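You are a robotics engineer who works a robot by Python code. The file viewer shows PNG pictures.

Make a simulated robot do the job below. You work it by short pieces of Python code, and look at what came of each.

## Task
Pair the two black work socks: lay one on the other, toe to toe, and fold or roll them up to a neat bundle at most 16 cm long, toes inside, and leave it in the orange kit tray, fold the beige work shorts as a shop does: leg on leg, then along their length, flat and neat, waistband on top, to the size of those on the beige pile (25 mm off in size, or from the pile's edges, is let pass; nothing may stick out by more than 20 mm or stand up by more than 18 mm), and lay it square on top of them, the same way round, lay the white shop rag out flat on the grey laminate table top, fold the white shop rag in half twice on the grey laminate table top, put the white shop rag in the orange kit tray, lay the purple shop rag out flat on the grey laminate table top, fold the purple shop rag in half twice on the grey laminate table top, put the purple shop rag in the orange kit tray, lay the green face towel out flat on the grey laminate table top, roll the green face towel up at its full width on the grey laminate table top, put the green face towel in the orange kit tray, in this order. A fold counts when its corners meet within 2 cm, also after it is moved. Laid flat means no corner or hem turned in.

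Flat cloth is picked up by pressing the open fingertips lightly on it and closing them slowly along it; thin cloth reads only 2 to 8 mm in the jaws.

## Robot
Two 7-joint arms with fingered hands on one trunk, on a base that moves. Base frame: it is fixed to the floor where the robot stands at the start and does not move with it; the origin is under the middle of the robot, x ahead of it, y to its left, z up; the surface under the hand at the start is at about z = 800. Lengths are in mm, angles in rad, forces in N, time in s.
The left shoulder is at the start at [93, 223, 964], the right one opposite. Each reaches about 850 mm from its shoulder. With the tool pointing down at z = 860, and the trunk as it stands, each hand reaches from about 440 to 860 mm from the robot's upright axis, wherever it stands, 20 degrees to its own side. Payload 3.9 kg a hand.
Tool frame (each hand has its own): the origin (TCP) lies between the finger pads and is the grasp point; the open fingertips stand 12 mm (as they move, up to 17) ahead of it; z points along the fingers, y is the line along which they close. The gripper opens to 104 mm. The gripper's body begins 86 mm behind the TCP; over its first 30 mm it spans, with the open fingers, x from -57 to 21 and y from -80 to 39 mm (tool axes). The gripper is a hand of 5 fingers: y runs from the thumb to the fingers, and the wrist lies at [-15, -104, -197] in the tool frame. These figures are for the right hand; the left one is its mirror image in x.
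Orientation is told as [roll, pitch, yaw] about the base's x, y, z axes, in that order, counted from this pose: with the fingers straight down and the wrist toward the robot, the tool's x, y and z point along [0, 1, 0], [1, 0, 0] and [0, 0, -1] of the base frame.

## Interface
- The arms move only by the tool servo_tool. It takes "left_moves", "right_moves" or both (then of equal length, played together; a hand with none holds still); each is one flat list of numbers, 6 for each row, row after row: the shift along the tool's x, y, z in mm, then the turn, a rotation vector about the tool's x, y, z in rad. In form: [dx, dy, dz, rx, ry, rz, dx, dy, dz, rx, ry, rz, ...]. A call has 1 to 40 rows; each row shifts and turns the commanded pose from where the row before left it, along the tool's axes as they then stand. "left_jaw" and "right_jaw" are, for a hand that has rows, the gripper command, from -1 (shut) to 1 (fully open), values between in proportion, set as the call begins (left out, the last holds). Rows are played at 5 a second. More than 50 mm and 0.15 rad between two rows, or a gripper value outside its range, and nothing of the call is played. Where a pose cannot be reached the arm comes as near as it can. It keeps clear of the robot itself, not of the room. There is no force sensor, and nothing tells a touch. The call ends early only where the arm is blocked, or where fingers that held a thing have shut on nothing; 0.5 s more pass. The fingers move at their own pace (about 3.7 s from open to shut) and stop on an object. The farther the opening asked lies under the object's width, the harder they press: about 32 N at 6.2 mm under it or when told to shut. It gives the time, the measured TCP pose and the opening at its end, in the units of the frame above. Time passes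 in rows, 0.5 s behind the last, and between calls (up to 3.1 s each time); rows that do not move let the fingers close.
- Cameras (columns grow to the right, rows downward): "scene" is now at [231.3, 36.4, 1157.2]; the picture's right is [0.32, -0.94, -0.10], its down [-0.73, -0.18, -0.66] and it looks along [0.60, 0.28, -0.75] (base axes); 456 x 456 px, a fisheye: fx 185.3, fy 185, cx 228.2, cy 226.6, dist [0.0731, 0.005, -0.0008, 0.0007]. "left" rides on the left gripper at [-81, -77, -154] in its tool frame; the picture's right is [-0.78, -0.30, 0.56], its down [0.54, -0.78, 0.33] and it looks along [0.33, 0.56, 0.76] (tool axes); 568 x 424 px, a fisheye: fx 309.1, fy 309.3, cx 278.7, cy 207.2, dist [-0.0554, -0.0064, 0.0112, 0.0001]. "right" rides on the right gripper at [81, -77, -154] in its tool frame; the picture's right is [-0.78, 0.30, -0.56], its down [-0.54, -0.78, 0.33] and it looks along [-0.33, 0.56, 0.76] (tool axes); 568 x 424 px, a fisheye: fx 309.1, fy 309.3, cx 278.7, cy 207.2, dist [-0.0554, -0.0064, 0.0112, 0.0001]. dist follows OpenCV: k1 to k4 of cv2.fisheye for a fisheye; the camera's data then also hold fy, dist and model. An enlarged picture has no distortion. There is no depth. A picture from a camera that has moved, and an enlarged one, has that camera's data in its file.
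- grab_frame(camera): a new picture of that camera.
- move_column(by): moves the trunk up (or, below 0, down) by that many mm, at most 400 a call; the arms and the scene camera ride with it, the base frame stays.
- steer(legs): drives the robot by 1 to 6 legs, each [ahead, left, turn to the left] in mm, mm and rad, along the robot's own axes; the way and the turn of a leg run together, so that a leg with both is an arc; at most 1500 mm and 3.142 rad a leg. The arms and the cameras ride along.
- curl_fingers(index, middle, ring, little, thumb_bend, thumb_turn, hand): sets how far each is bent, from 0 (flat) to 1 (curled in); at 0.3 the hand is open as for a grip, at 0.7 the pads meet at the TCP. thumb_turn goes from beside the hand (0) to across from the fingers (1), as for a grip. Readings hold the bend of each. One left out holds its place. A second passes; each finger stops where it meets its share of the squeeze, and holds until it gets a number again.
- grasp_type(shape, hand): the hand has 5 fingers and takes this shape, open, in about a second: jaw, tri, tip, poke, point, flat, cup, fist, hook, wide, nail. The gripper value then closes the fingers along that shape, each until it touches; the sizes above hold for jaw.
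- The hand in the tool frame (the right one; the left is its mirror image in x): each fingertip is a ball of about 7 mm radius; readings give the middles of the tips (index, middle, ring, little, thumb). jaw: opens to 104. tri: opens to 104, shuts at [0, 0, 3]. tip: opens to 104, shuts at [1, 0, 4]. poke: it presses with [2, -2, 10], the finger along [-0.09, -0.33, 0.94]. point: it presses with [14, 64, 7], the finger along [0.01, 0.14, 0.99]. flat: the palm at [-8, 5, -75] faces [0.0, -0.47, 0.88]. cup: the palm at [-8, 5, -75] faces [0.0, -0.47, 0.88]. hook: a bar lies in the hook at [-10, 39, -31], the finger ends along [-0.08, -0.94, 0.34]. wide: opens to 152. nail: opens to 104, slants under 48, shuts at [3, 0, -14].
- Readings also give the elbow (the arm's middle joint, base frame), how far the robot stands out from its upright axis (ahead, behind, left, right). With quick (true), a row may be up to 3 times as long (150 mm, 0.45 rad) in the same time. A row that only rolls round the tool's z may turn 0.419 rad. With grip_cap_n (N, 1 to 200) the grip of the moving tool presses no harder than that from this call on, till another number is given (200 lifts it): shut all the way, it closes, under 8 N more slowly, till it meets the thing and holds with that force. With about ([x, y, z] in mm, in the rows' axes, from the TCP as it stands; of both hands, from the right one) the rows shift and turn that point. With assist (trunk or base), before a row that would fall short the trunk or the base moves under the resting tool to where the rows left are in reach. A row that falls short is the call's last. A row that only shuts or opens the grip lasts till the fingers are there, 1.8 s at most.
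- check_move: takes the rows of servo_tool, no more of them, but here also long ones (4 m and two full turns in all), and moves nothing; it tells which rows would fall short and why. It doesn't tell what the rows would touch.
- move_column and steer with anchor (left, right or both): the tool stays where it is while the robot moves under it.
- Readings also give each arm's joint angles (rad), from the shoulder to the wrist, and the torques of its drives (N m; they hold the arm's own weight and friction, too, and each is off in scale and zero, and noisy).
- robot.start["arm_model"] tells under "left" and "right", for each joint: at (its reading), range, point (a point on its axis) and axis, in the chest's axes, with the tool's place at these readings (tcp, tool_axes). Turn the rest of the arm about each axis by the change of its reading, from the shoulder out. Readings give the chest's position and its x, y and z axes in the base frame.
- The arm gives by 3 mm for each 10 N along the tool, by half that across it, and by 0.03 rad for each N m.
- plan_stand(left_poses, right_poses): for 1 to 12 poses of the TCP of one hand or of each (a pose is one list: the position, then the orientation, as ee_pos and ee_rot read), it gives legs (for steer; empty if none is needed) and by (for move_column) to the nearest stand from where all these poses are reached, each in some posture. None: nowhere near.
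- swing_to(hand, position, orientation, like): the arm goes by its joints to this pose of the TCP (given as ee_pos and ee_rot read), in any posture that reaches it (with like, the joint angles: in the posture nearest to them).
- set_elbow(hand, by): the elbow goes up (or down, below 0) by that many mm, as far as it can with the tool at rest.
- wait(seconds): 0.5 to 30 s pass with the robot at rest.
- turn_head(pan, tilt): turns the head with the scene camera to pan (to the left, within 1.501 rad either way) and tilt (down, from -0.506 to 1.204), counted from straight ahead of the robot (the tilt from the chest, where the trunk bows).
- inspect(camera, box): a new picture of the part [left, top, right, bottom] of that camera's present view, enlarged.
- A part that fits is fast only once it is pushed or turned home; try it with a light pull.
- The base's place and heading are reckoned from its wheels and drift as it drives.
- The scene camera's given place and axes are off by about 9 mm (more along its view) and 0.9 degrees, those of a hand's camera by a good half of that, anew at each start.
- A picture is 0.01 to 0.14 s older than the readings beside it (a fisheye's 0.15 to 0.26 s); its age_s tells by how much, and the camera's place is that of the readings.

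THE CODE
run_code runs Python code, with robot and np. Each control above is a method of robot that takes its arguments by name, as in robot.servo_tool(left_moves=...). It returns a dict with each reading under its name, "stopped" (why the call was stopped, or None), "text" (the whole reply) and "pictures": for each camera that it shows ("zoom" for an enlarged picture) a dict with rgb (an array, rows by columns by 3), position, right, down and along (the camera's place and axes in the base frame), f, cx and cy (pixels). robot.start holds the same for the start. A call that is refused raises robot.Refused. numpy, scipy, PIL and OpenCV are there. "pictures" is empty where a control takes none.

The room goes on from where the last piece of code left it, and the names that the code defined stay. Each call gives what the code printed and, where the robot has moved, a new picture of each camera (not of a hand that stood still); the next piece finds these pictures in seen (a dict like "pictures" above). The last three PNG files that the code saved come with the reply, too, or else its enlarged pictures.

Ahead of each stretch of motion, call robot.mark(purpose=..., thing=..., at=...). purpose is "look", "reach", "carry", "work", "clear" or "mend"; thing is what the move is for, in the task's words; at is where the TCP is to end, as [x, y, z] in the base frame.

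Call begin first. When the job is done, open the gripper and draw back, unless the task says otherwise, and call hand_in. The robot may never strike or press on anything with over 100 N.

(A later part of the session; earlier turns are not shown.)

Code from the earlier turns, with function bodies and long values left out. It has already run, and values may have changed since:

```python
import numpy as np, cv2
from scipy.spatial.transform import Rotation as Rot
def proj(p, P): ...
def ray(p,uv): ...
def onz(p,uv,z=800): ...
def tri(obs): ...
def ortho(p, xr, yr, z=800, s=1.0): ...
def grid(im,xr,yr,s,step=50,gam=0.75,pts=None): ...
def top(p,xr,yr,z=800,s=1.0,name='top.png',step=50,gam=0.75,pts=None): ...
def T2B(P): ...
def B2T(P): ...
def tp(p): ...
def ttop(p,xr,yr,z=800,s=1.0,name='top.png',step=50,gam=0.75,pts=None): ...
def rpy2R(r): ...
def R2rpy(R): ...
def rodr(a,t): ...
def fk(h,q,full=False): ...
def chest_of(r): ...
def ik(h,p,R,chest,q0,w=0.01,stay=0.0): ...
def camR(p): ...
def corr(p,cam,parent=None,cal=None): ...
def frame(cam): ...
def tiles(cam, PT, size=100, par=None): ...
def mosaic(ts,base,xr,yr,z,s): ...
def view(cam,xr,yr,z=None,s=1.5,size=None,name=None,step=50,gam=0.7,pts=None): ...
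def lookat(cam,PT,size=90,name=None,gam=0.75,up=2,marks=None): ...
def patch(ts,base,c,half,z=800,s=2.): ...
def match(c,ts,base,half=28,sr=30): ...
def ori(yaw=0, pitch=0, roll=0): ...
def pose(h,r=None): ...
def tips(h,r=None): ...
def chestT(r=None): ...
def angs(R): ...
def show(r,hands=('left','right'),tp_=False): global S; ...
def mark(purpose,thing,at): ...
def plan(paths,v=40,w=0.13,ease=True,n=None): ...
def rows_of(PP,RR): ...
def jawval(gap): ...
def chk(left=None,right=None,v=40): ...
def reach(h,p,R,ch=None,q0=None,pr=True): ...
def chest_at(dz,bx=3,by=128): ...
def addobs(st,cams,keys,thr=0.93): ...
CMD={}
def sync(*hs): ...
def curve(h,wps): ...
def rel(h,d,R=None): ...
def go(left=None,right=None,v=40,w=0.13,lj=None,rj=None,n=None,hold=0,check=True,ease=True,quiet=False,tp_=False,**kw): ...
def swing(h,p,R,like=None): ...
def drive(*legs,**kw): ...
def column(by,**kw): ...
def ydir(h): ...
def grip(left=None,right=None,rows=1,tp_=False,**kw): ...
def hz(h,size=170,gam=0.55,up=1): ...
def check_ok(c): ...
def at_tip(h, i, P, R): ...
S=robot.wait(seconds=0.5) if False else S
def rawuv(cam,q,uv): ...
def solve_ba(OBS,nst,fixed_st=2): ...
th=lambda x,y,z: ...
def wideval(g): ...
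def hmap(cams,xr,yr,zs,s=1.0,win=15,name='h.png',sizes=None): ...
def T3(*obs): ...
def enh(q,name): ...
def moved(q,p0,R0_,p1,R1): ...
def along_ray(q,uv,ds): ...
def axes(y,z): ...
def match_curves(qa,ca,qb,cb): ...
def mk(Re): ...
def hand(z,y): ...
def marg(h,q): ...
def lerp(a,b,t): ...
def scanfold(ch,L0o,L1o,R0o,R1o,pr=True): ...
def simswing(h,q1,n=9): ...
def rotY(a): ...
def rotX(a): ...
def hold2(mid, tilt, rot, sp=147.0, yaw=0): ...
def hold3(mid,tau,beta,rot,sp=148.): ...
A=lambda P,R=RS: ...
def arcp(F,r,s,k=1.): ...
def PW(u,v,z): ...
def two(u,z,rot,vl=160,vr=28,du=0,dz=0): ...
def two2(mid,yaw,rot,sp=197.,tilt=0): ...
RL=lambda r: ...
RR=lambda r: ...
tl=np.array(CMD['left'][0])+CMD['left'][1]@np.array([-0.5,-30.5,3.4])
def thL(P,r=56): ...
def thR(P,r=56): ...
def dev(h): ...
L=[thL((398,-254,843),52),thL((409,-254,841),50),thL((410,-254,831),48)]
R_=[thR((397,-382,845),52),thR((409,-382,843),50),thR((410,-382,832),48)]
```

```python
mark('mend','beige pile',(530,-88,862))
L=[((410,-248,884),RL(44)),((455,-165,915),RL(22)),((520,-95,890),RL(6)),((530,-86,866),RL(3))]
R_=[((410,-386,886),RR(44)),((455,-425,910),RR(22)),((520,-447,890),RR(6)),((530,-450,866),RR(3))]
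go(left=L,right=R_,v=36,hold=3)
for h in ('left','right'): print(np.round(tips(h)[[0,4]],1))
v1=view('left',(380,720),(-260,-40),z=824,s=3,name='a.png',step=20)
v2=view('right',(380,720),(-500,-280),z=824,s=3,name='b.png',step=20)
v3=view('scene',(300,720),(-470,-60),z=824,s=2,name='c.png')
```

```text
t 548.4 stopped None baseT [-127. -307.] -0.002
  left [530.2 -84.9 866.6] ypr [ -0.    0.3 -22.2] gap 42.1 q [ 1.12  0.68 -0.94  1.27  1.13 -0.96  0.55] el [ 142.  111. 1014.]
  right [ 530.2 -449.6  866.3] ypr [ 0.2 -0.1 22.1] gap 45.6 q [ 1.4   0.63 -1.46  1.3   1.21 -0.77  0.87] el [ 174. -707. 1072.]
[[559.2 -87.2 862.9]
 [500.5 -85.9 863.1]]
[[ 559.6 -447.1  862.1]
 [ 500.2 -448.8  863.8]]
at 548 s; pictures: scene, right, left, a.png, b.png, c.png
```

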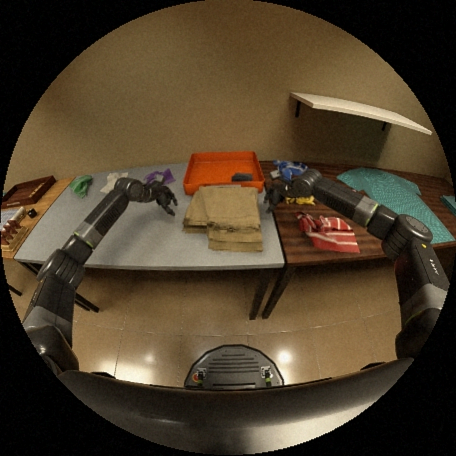

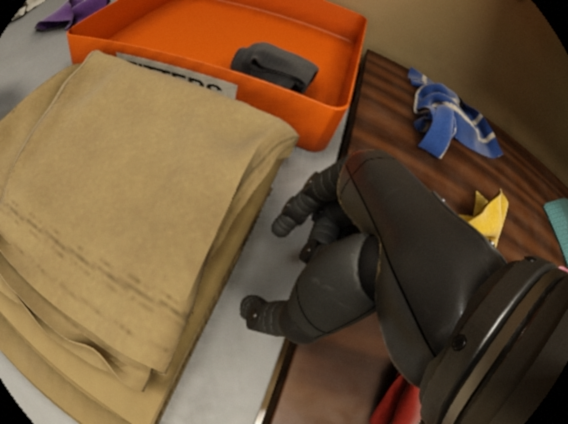

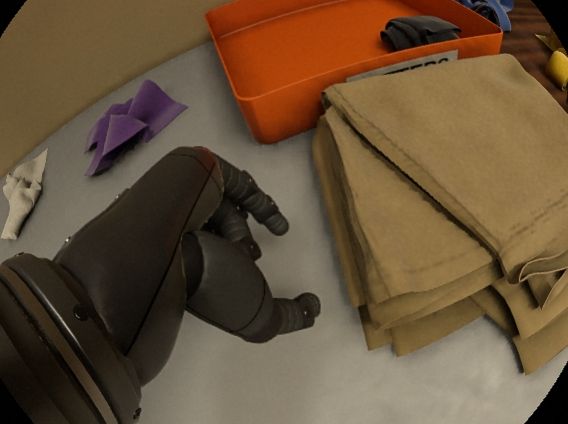

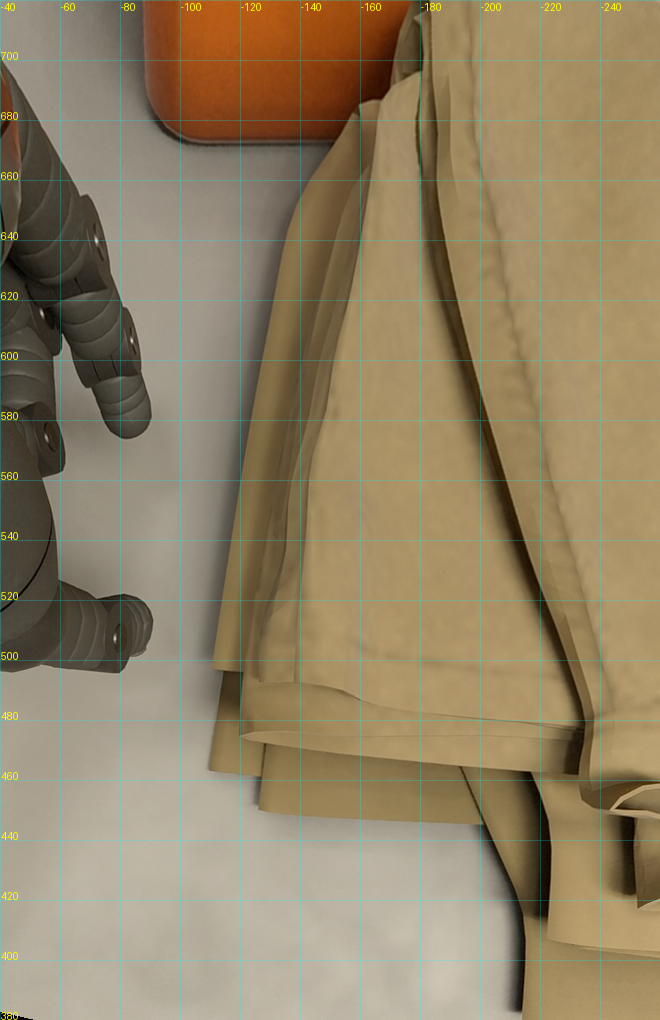

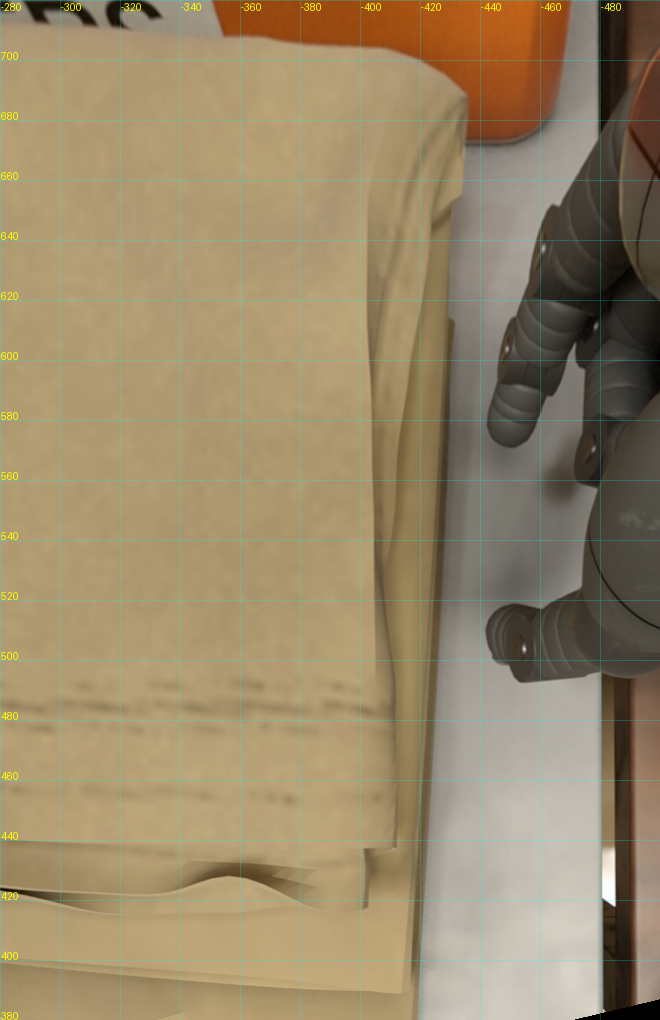

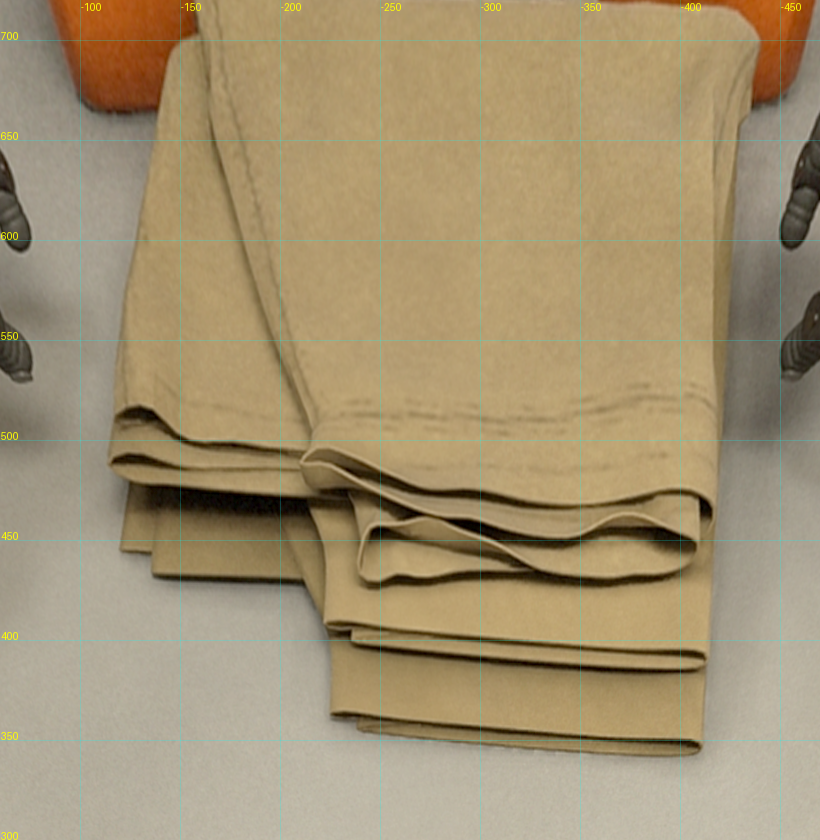

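```python
Z4=Rot.from_euler('z',-4,degrees=True).as_matrix()
L=[((539,-93,836),Z4@RL(3)),((540,-99,828.5),Z4@RL(3)),((540,-110.5,828.5),Z4@RL(3))]
R_=[((539,-445,836),Z4@RR(3)),((540,-439,828.5),Z4@RR(3)),((540,-427.5,828.5),Z4@RR(3))]
go(left=L,right=R_,v=11,hold=2)
for h in ('left','right'): print(dev(h)); print(np.round(tips(h)[[0,4]],1)); print(S[h+'_fingertips'])
qL=lookat('left',(540,-115,825),size=150,name='a.png',up=1)
qR=lookat('right',(540,-420,825),size=150,name='b.png',up=1)
```

```text
t 550.4 stopped None baseT [-127. -307.] -0.002
  left [ 540.1 -108.1  829. ] ypr [ -4.1  -0.1 -22. ] gap 42.6 q [ 1.1   0.59 -0.95  1.13  1.17 -0.9   0.41] el [ 154.   86. 1000.]
  right [ 540.9 -430.5  828.8] ypr [-4.3  0.1 21.8] gap 44.5 q [ 1.35  0.55 -1.47  1.23  1.05 -0.74  1.03] el [ 183. -683. 1052.]
    right stands off its aim by [ 0.9 -3.   0.3]
(array([0.1, 2.4, 0.5]), array([ 0.01,  0.11, -0.07]), 42.6, array([ 510. , -104.6,  825.1]), array([16.04,  0.22,  4.65,  5.56,  0.97,  1.31,  0.24]))
[[ 568.7 -112.5  825.1]
 [ 510.  -104.6  825.1]]
[[-0.7, 28.9, 4.4], [8.1, -2.6, -47.0], [25.0, -7.1, -55.0], [35.3, -8.1, -62.1], [2.8, -30.3, 3.1]]
(array([ 0.9, -3. ,  0.3]), array([-0.24, -0.1 , -0.3 ]), 44.5, array([ 510.7, -428.7,  825.4]), array([16.52, -4.1 ,  4.76,  3.86,  0.52,  1.47,  0.29]))
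[[ 570.4 -430.4  824.7]
 [ 510.7 -428.7  825.4]]
[[0.6, 29.4, 4.7], [-9.1, -4.0, -47.1], [-25.8, -7.1, -56.0], [-36.4, -8.2, -61.7], [-1.7, -30.2, 2.9]]
at 550 s; pictures: scene, right, left, a.png, b.png
```

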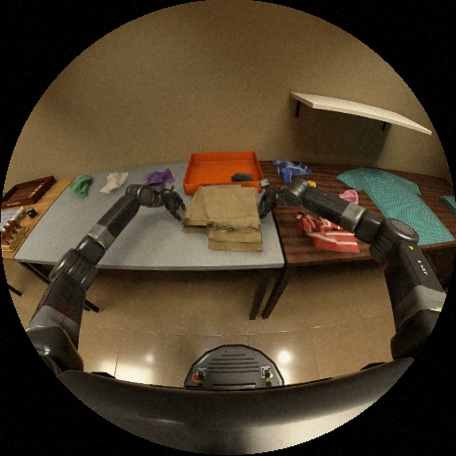

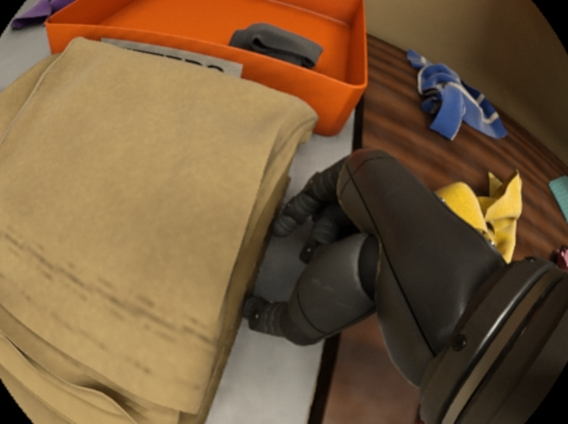

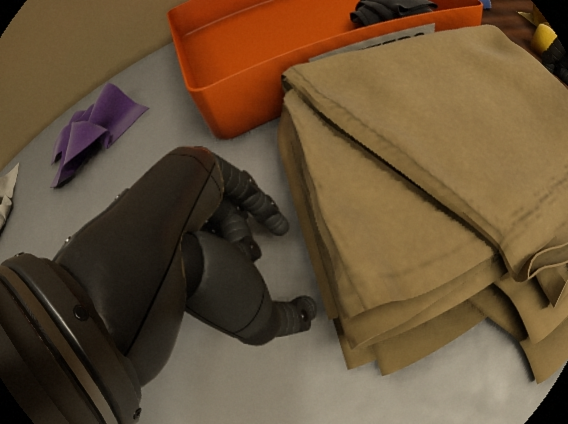

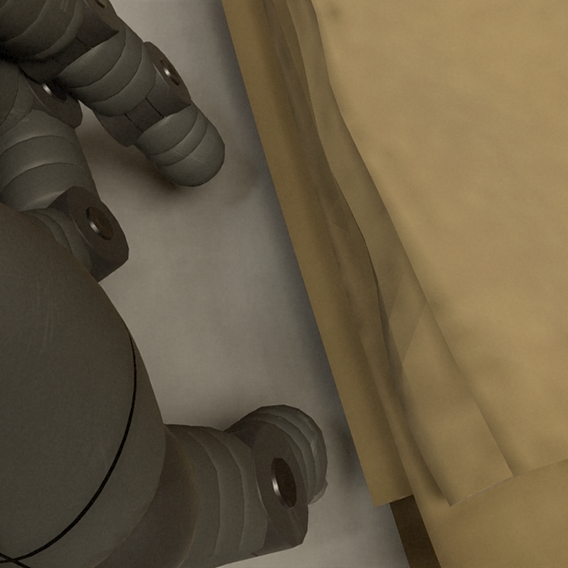

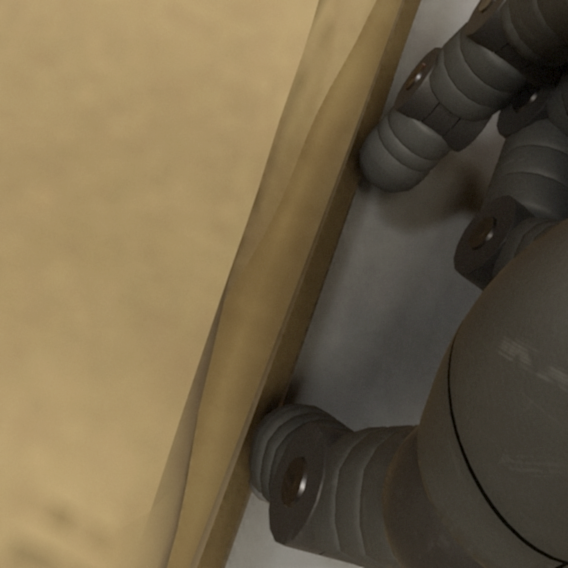

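```python
mark('mend','beige pile',(488,-102,828.5))
P0={h:(np.array(CMD[h][0]),CMD[h][1].copy()) for h in ('left','right')}
def slid(h,s,ang=3.5,d=(-31,-1,0),c=(390,-414,0)):
    M=Rot.from_euler('z',ang*s,degrees=True).as_matrix(); p,R=P0[h]; c=np.array(c,float)
    return (M@(p-c)+c+s*np.array(d,float),M@R)
go(left=[slid('left',.35)],right=[slid('right',.35)],v=6,hold=2)
for h in ('left','right'): print(dev(h))
v3=view('scene',(300,720),(-470,-60),z=848,s=2,name='c.png')
```

```text
t 552.2 stopped None baseT [-127. -307.] -0.002
  left [ 522.8 -106.3  827.7] ypr [ -2.8  -0.2 -22. ] gap 43.2 q [ 1.06  0.64 -0.95  1.25  1.12 -0.91  0.51] el [140. 101. 995.]
  right [ 530.8 -425.2  829.1] ypr [-3.   0.1 22.1] gap 44.5 q [ 1.36  0.57 -1.5   1.28  1.06 -0.73  1.05] el [ 180. -689. 1056.]
(array([ 0.1,  1.4, -0.8]), array([ 0.01,  0.23, -0.04]), 43.2, array([ 492.6, -106.8,  825.6]), array([16.49,  1.04,  5.87,  5.24,  0.61,  1.5 ,  0.22]))
(array([ 1.4, -0.5,  0.6]), array([ 0.11, -0.12, -0.21]), 44.5, array([ 501.5, -420.9,  826.9]), array([16.15, -1.75,  4.63,  2.84,  0.23,  0.9 ,  0.29]))
at 552 s; pictures: scene, right, left, c.png
```

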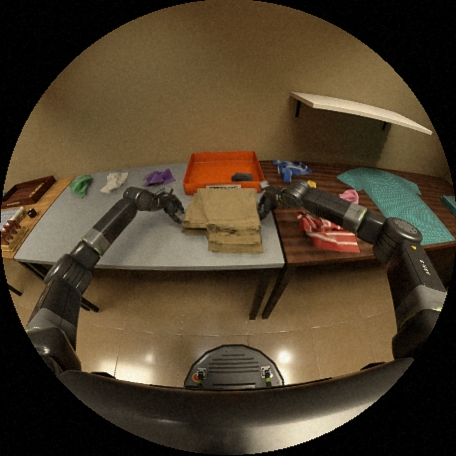

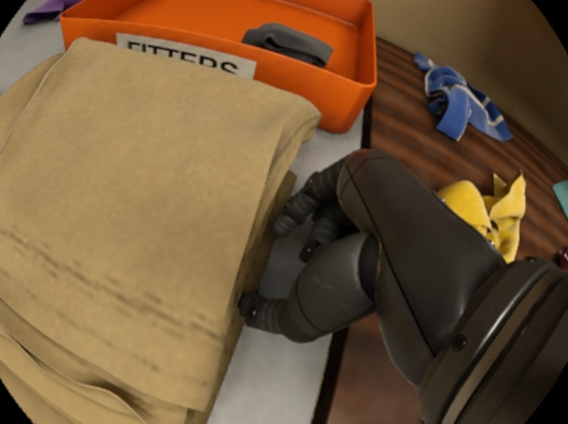

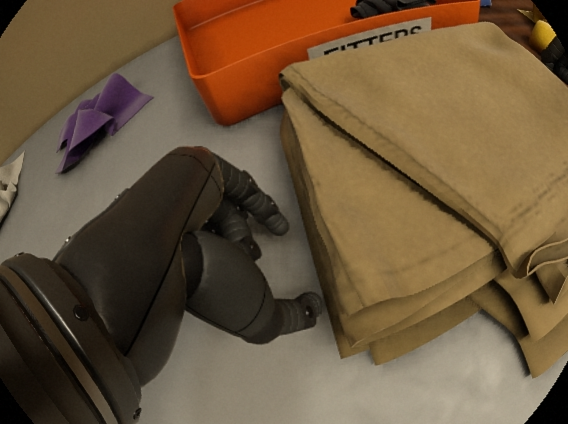

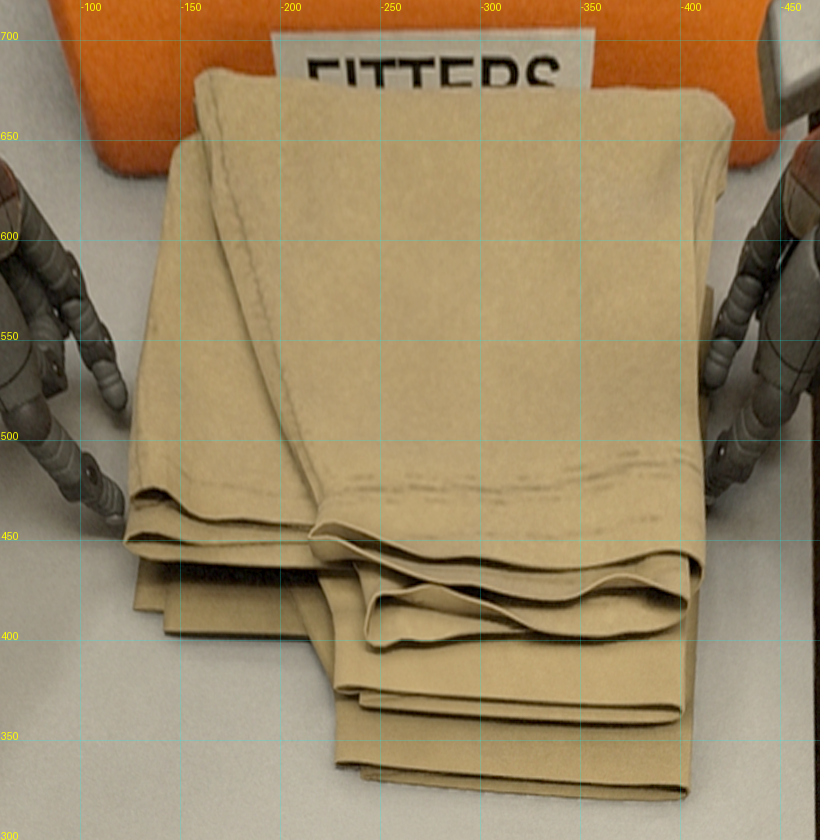

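```python
qR=lookat('right',(480,-410,825),size=260,name='a.png',up=2)
v2=view('right',(340,680),(-500,-280),z=824,s=3,name='b.png',step=20)
qS=lookat('scene',(430,-300,825),size=100,name='c.png',up=2)
```

```text
at 552 s; pictures: a.png, b.png, c.png
```

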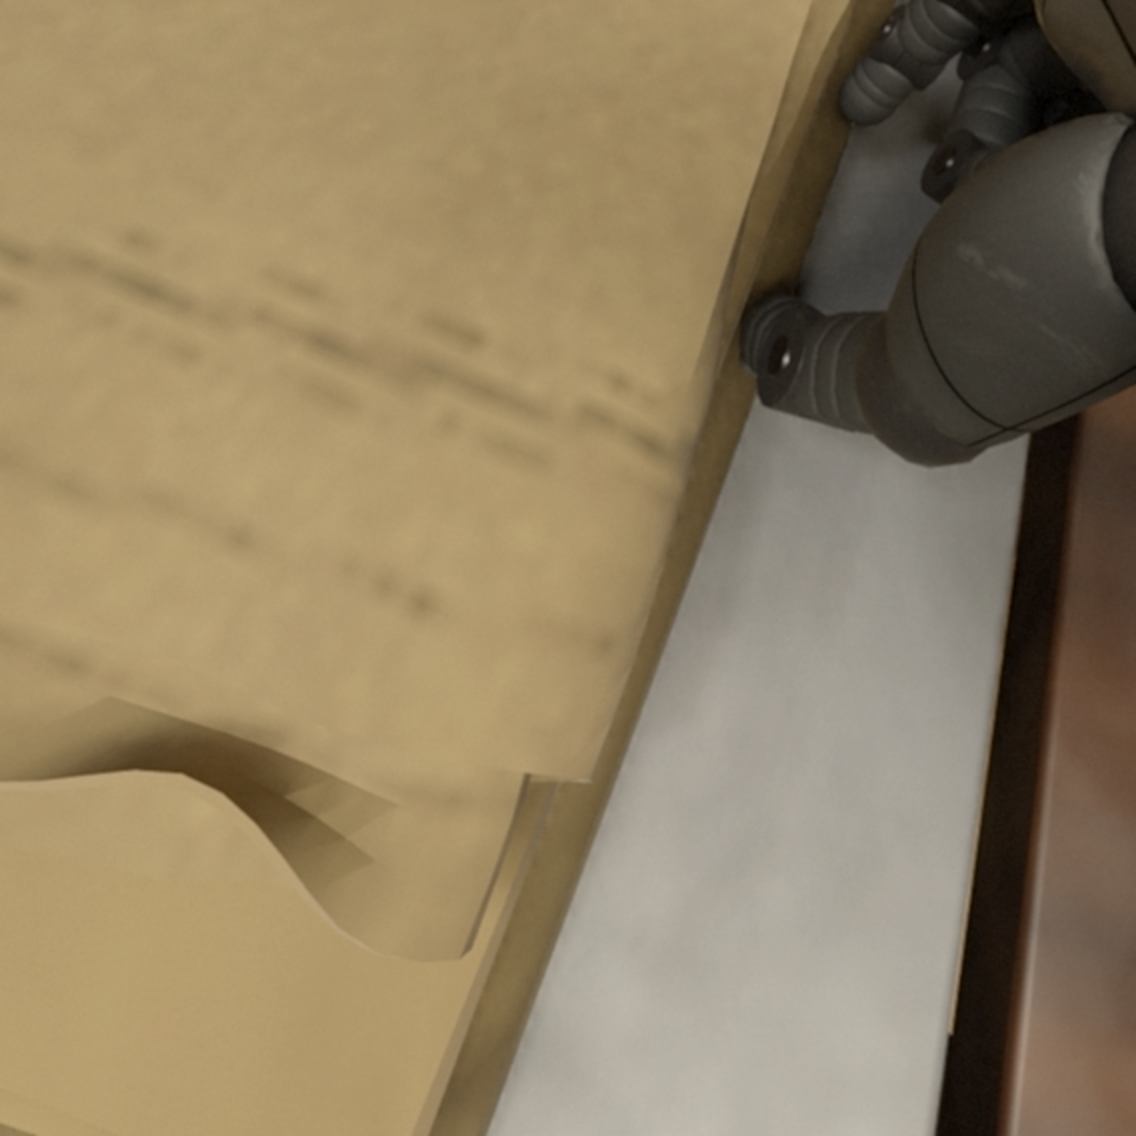

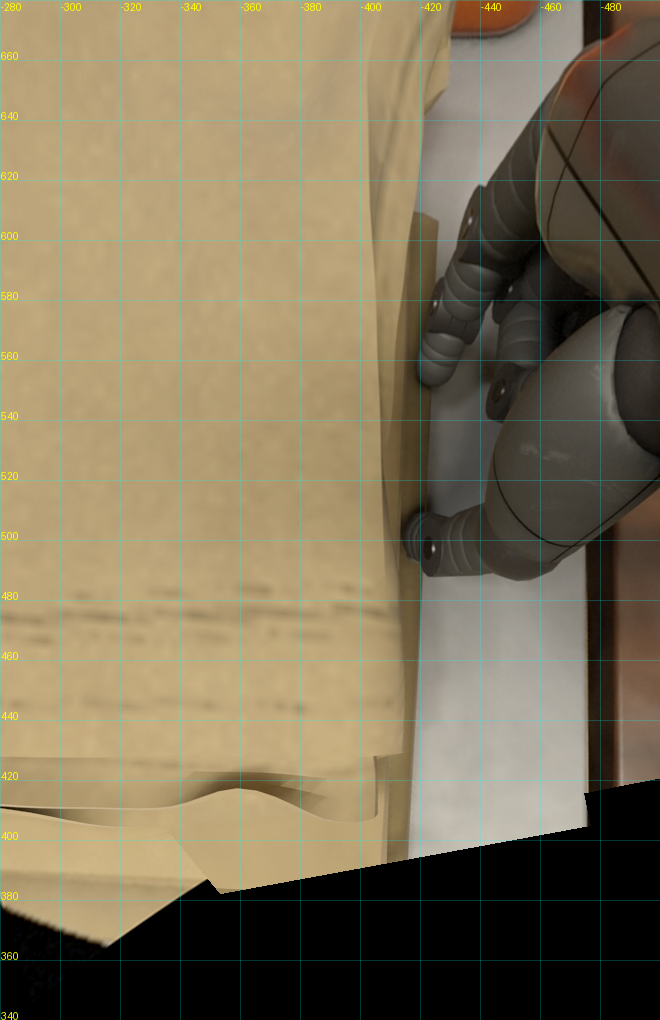

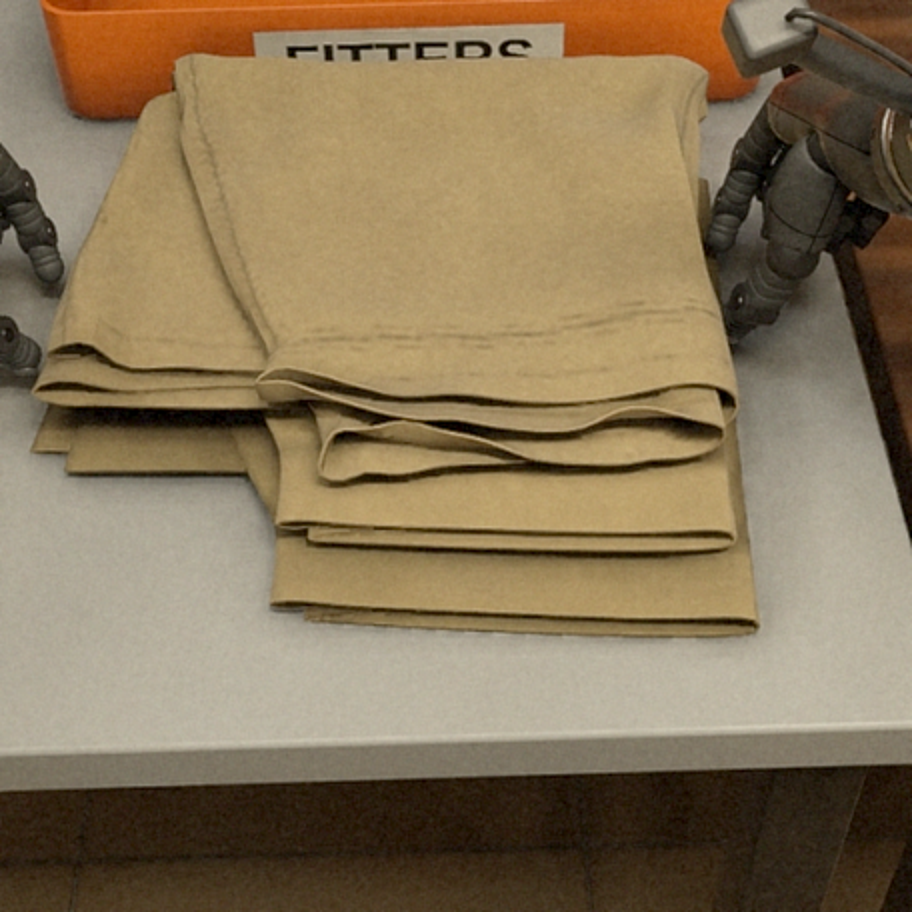

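```python
go(left=[slid('left',1.05)],right=[slid('right',1.05)],v=7,hold=2)
for h in ('left','right'): print(dev(h))
v3=view('scene',(300,720),(-470,-60),z=848,s=2,name='c.png')
```

```text
t 554.2 stopped None baseT [-127. -307.] -0.002
  left [ 488.4 -100.8  828.3] ypr [ -0.6  -0.  -21.8] gap 42.9 q [ 1.01  0.75 -0.96  1.45  1.04 -0.91  0.68] el [115. 128. 995.]
  right [ 509.4 -419.6  829. ] ypr [-0.4  0.2 21.9] gap 44.9 q [ 1.35  0.61 -1.5   1.38  1.03 -0.74  1.06] el [ 173. -700. 1055.]
(array([ 0.7,  1.7, -0.2]), array([ 0.23, -0.  , -0.25]), 42.9, array([ 459.6, -101.9,  824.6]), array([14.17,  2.34,  5.79,  5.3 ,  0.52,  1.4 ,  0.18]))
(array([ 1.4, -0.7,  0.5]), array([-0.11, -0.23, -0.08]), 44.9, array([ 479.9, -418.5,  826.2]), array([15.83, -1.68,  4.79,  3.27,  0.43,  0.81,  0.31]))
at 554 s; pictures: scene, right, left, c.png
```

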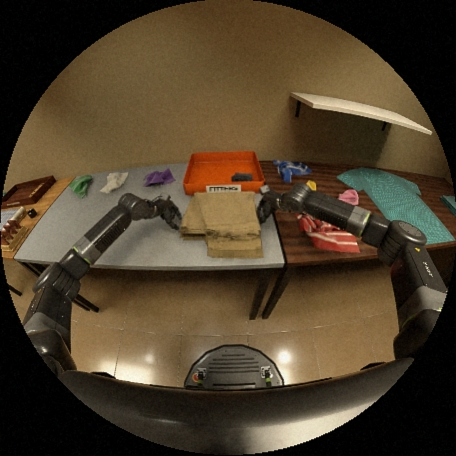

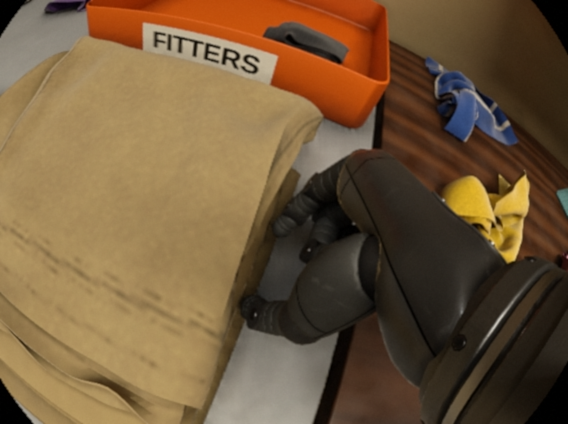

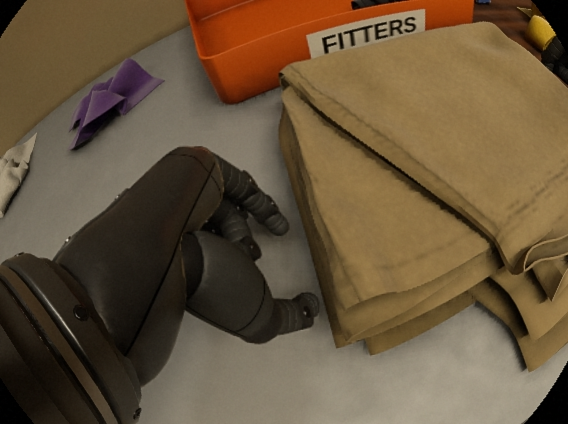

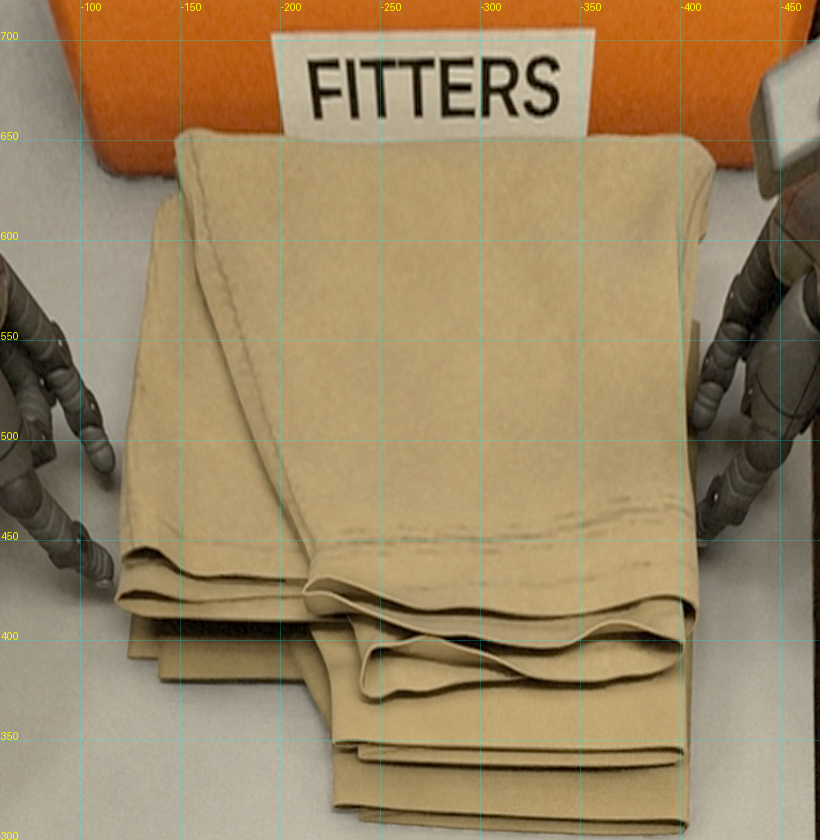

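```python
def sh(h,d,s=1.05):
    p,R=slid(h,s); return (p+np.array(d,float),R)
go(left=[sh('left',(2,0,-1.5)),sh('left',(18,0,-1.5))],right=[sh('right',(2,0,-1.5)),sh('right',(16,0,-1.5))],v=6,hold=1)
v3=view('scene',(300,720),(-470,-60),z=848,s=1.5,name='b.png')
go(left=[sh('left',(17,0,3)),sh('left',(-1,0,3)),sh('left',(-1,0,0))],right=[sh('right',(15,0,3)),sh('right',(-1,0,3)),sh('right',(-1,0,0))],v=7,hold=2)
for h in ('left','right'): print(dev(h))
v3=view('scene',(300,720),(-470,-60),z=848,s=2,name='c.png')
```

```text
t 555.9 stopped None baseT [-127. -307.] -0.002
  left [ 504.3 -100.3  827.5] ypr [ -0.8  -0.2 -21.8] gap 42.8 q [ 1.03  0.7  -0.96  1.36  1.07 -0.91  0.62] el [126. 117. 995.]
  right [ 524.1 -420.   827.3] ypr [-0.6  0.1 21.9] gap 34.9 q [ 1.35  0.57 -1.49  1.29  1.08 -0.73  1.  ] el [ 180. -689. 1054.]
    left stands off its aim by [-1.4  2.2  0.5]
t 557.9 stopped None baseT [-127. -307.] -0.002
  left [487.1 -99.5 831.7] ypr [ -0.6  -0.  -21.9] gap 43.6 q [ 1.    0.75 -0.96  1.45  1.04 -0.92  0.68] el [114. 129. 995.]
  right [ 508.3 -420.2  832.6] ypr [-0.4  0.4 22. ] gap 42.7 q [ 1.34  0.61 -1.48  1.38  1.03 -0.75  1.06] el [ 173. -701. 1054.]
    left stands off its aim by [0.5 3.  3.2]
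    right stands off its aim by [ 1.3 -1.3  4.1]
(array([0.5, 3. , 3.2]), array([ 0.11, -0.  , -0.25]), 43.6, array([ 456. , -100.7,  829.9]), array([12.7 ,  0.99,  4.09,  4.59,  0.71,  0.91,  0.11]))
(array([ 1.3, -1.3,  4.1]), array([-0.  , -0.4 , -0.08]), 42.7, array([ 481.1, -422.4,  829.8]), array([12.7 , -3.57,  2.72,  3.3 ,  0.69,  0.64,  0.21]))
at 558 s; pictures: scene, right, b.png, c.png
```

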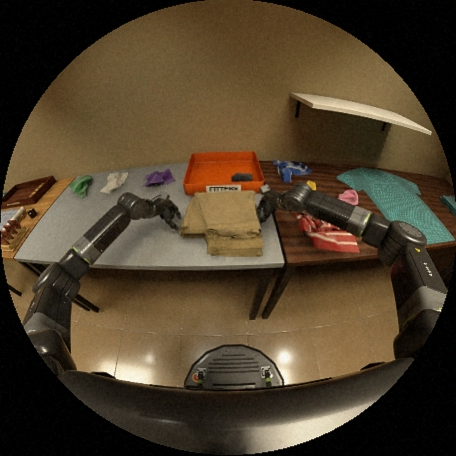

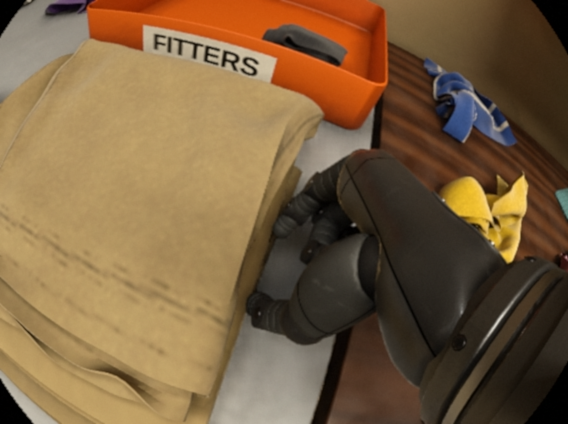

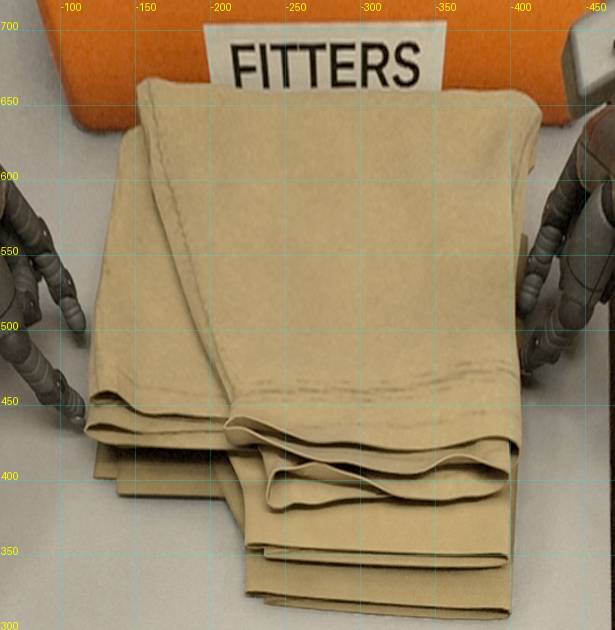

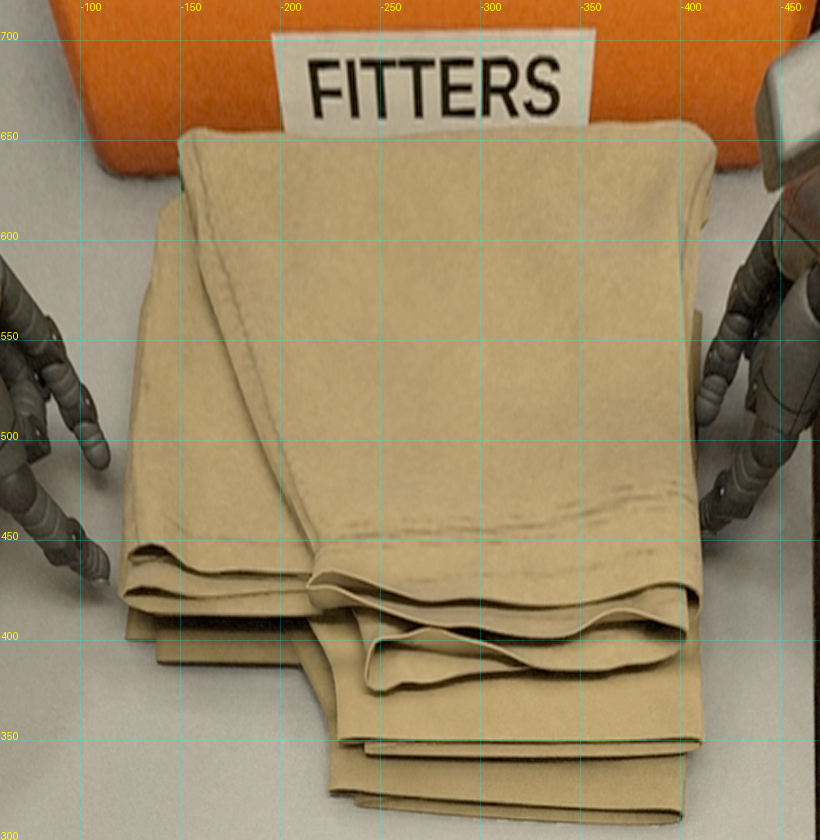

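```python
mark('reach','beige work shorts',(372,-252,872))
go(left=[sh('left',(-1,14,4)),((470,-95,885),RL(8)),((415,-175,915),RL(30)),((375,-240,892),RL(48)),thL((355,-253,846),52)],
   right=[sh('right',(-1,-14,4)),((485,-440,885),RR(8)),((425,-425,912),RR(30)),((377,-392,892),RR(48)),thR((355,-384,847),52)],v=32,hold=3)
for h in ('left','right'): print(np.round(tips(h)[[0,4]],1))
qL=lookat('left',(405,-270,845),size=170,name='a.png',up=2)
qR=lookat('right',(405,-370,845),size=170,name='b.png',up=2)
qS=lookat('scene',(400,-315,845),size=80,name='c.png',up=2)
```

```text
t 561.6 stopped None baseT [-127. -307.] -0.002
  left [ 372.4 -250.2  871. ] ypr [  0.1  49.  -22. ] gap 42.4 q [ 0.34  0.56 -0.85  2.07 -0.69 -0.71  1.46] el [ -6.  80. 863.]
  right [ 373.1 -385.8  871.5] ypr [ 0.3 49.1 21.8] gap 44.3 q [ 0.76  0.81 -1.35  2.09 -0.77 -0.94  1.91] el [  60. -753.  951.]
[[ 394.2 -252.5  890.3]
 [ 355.4 -251.4  846.5]]
[[ 395.4 -384.6  891.6]
 [ 354.5 -385.6  847.3]]
at 562 s; pictures: scene, right, left, a.png, b.png, c.png
```

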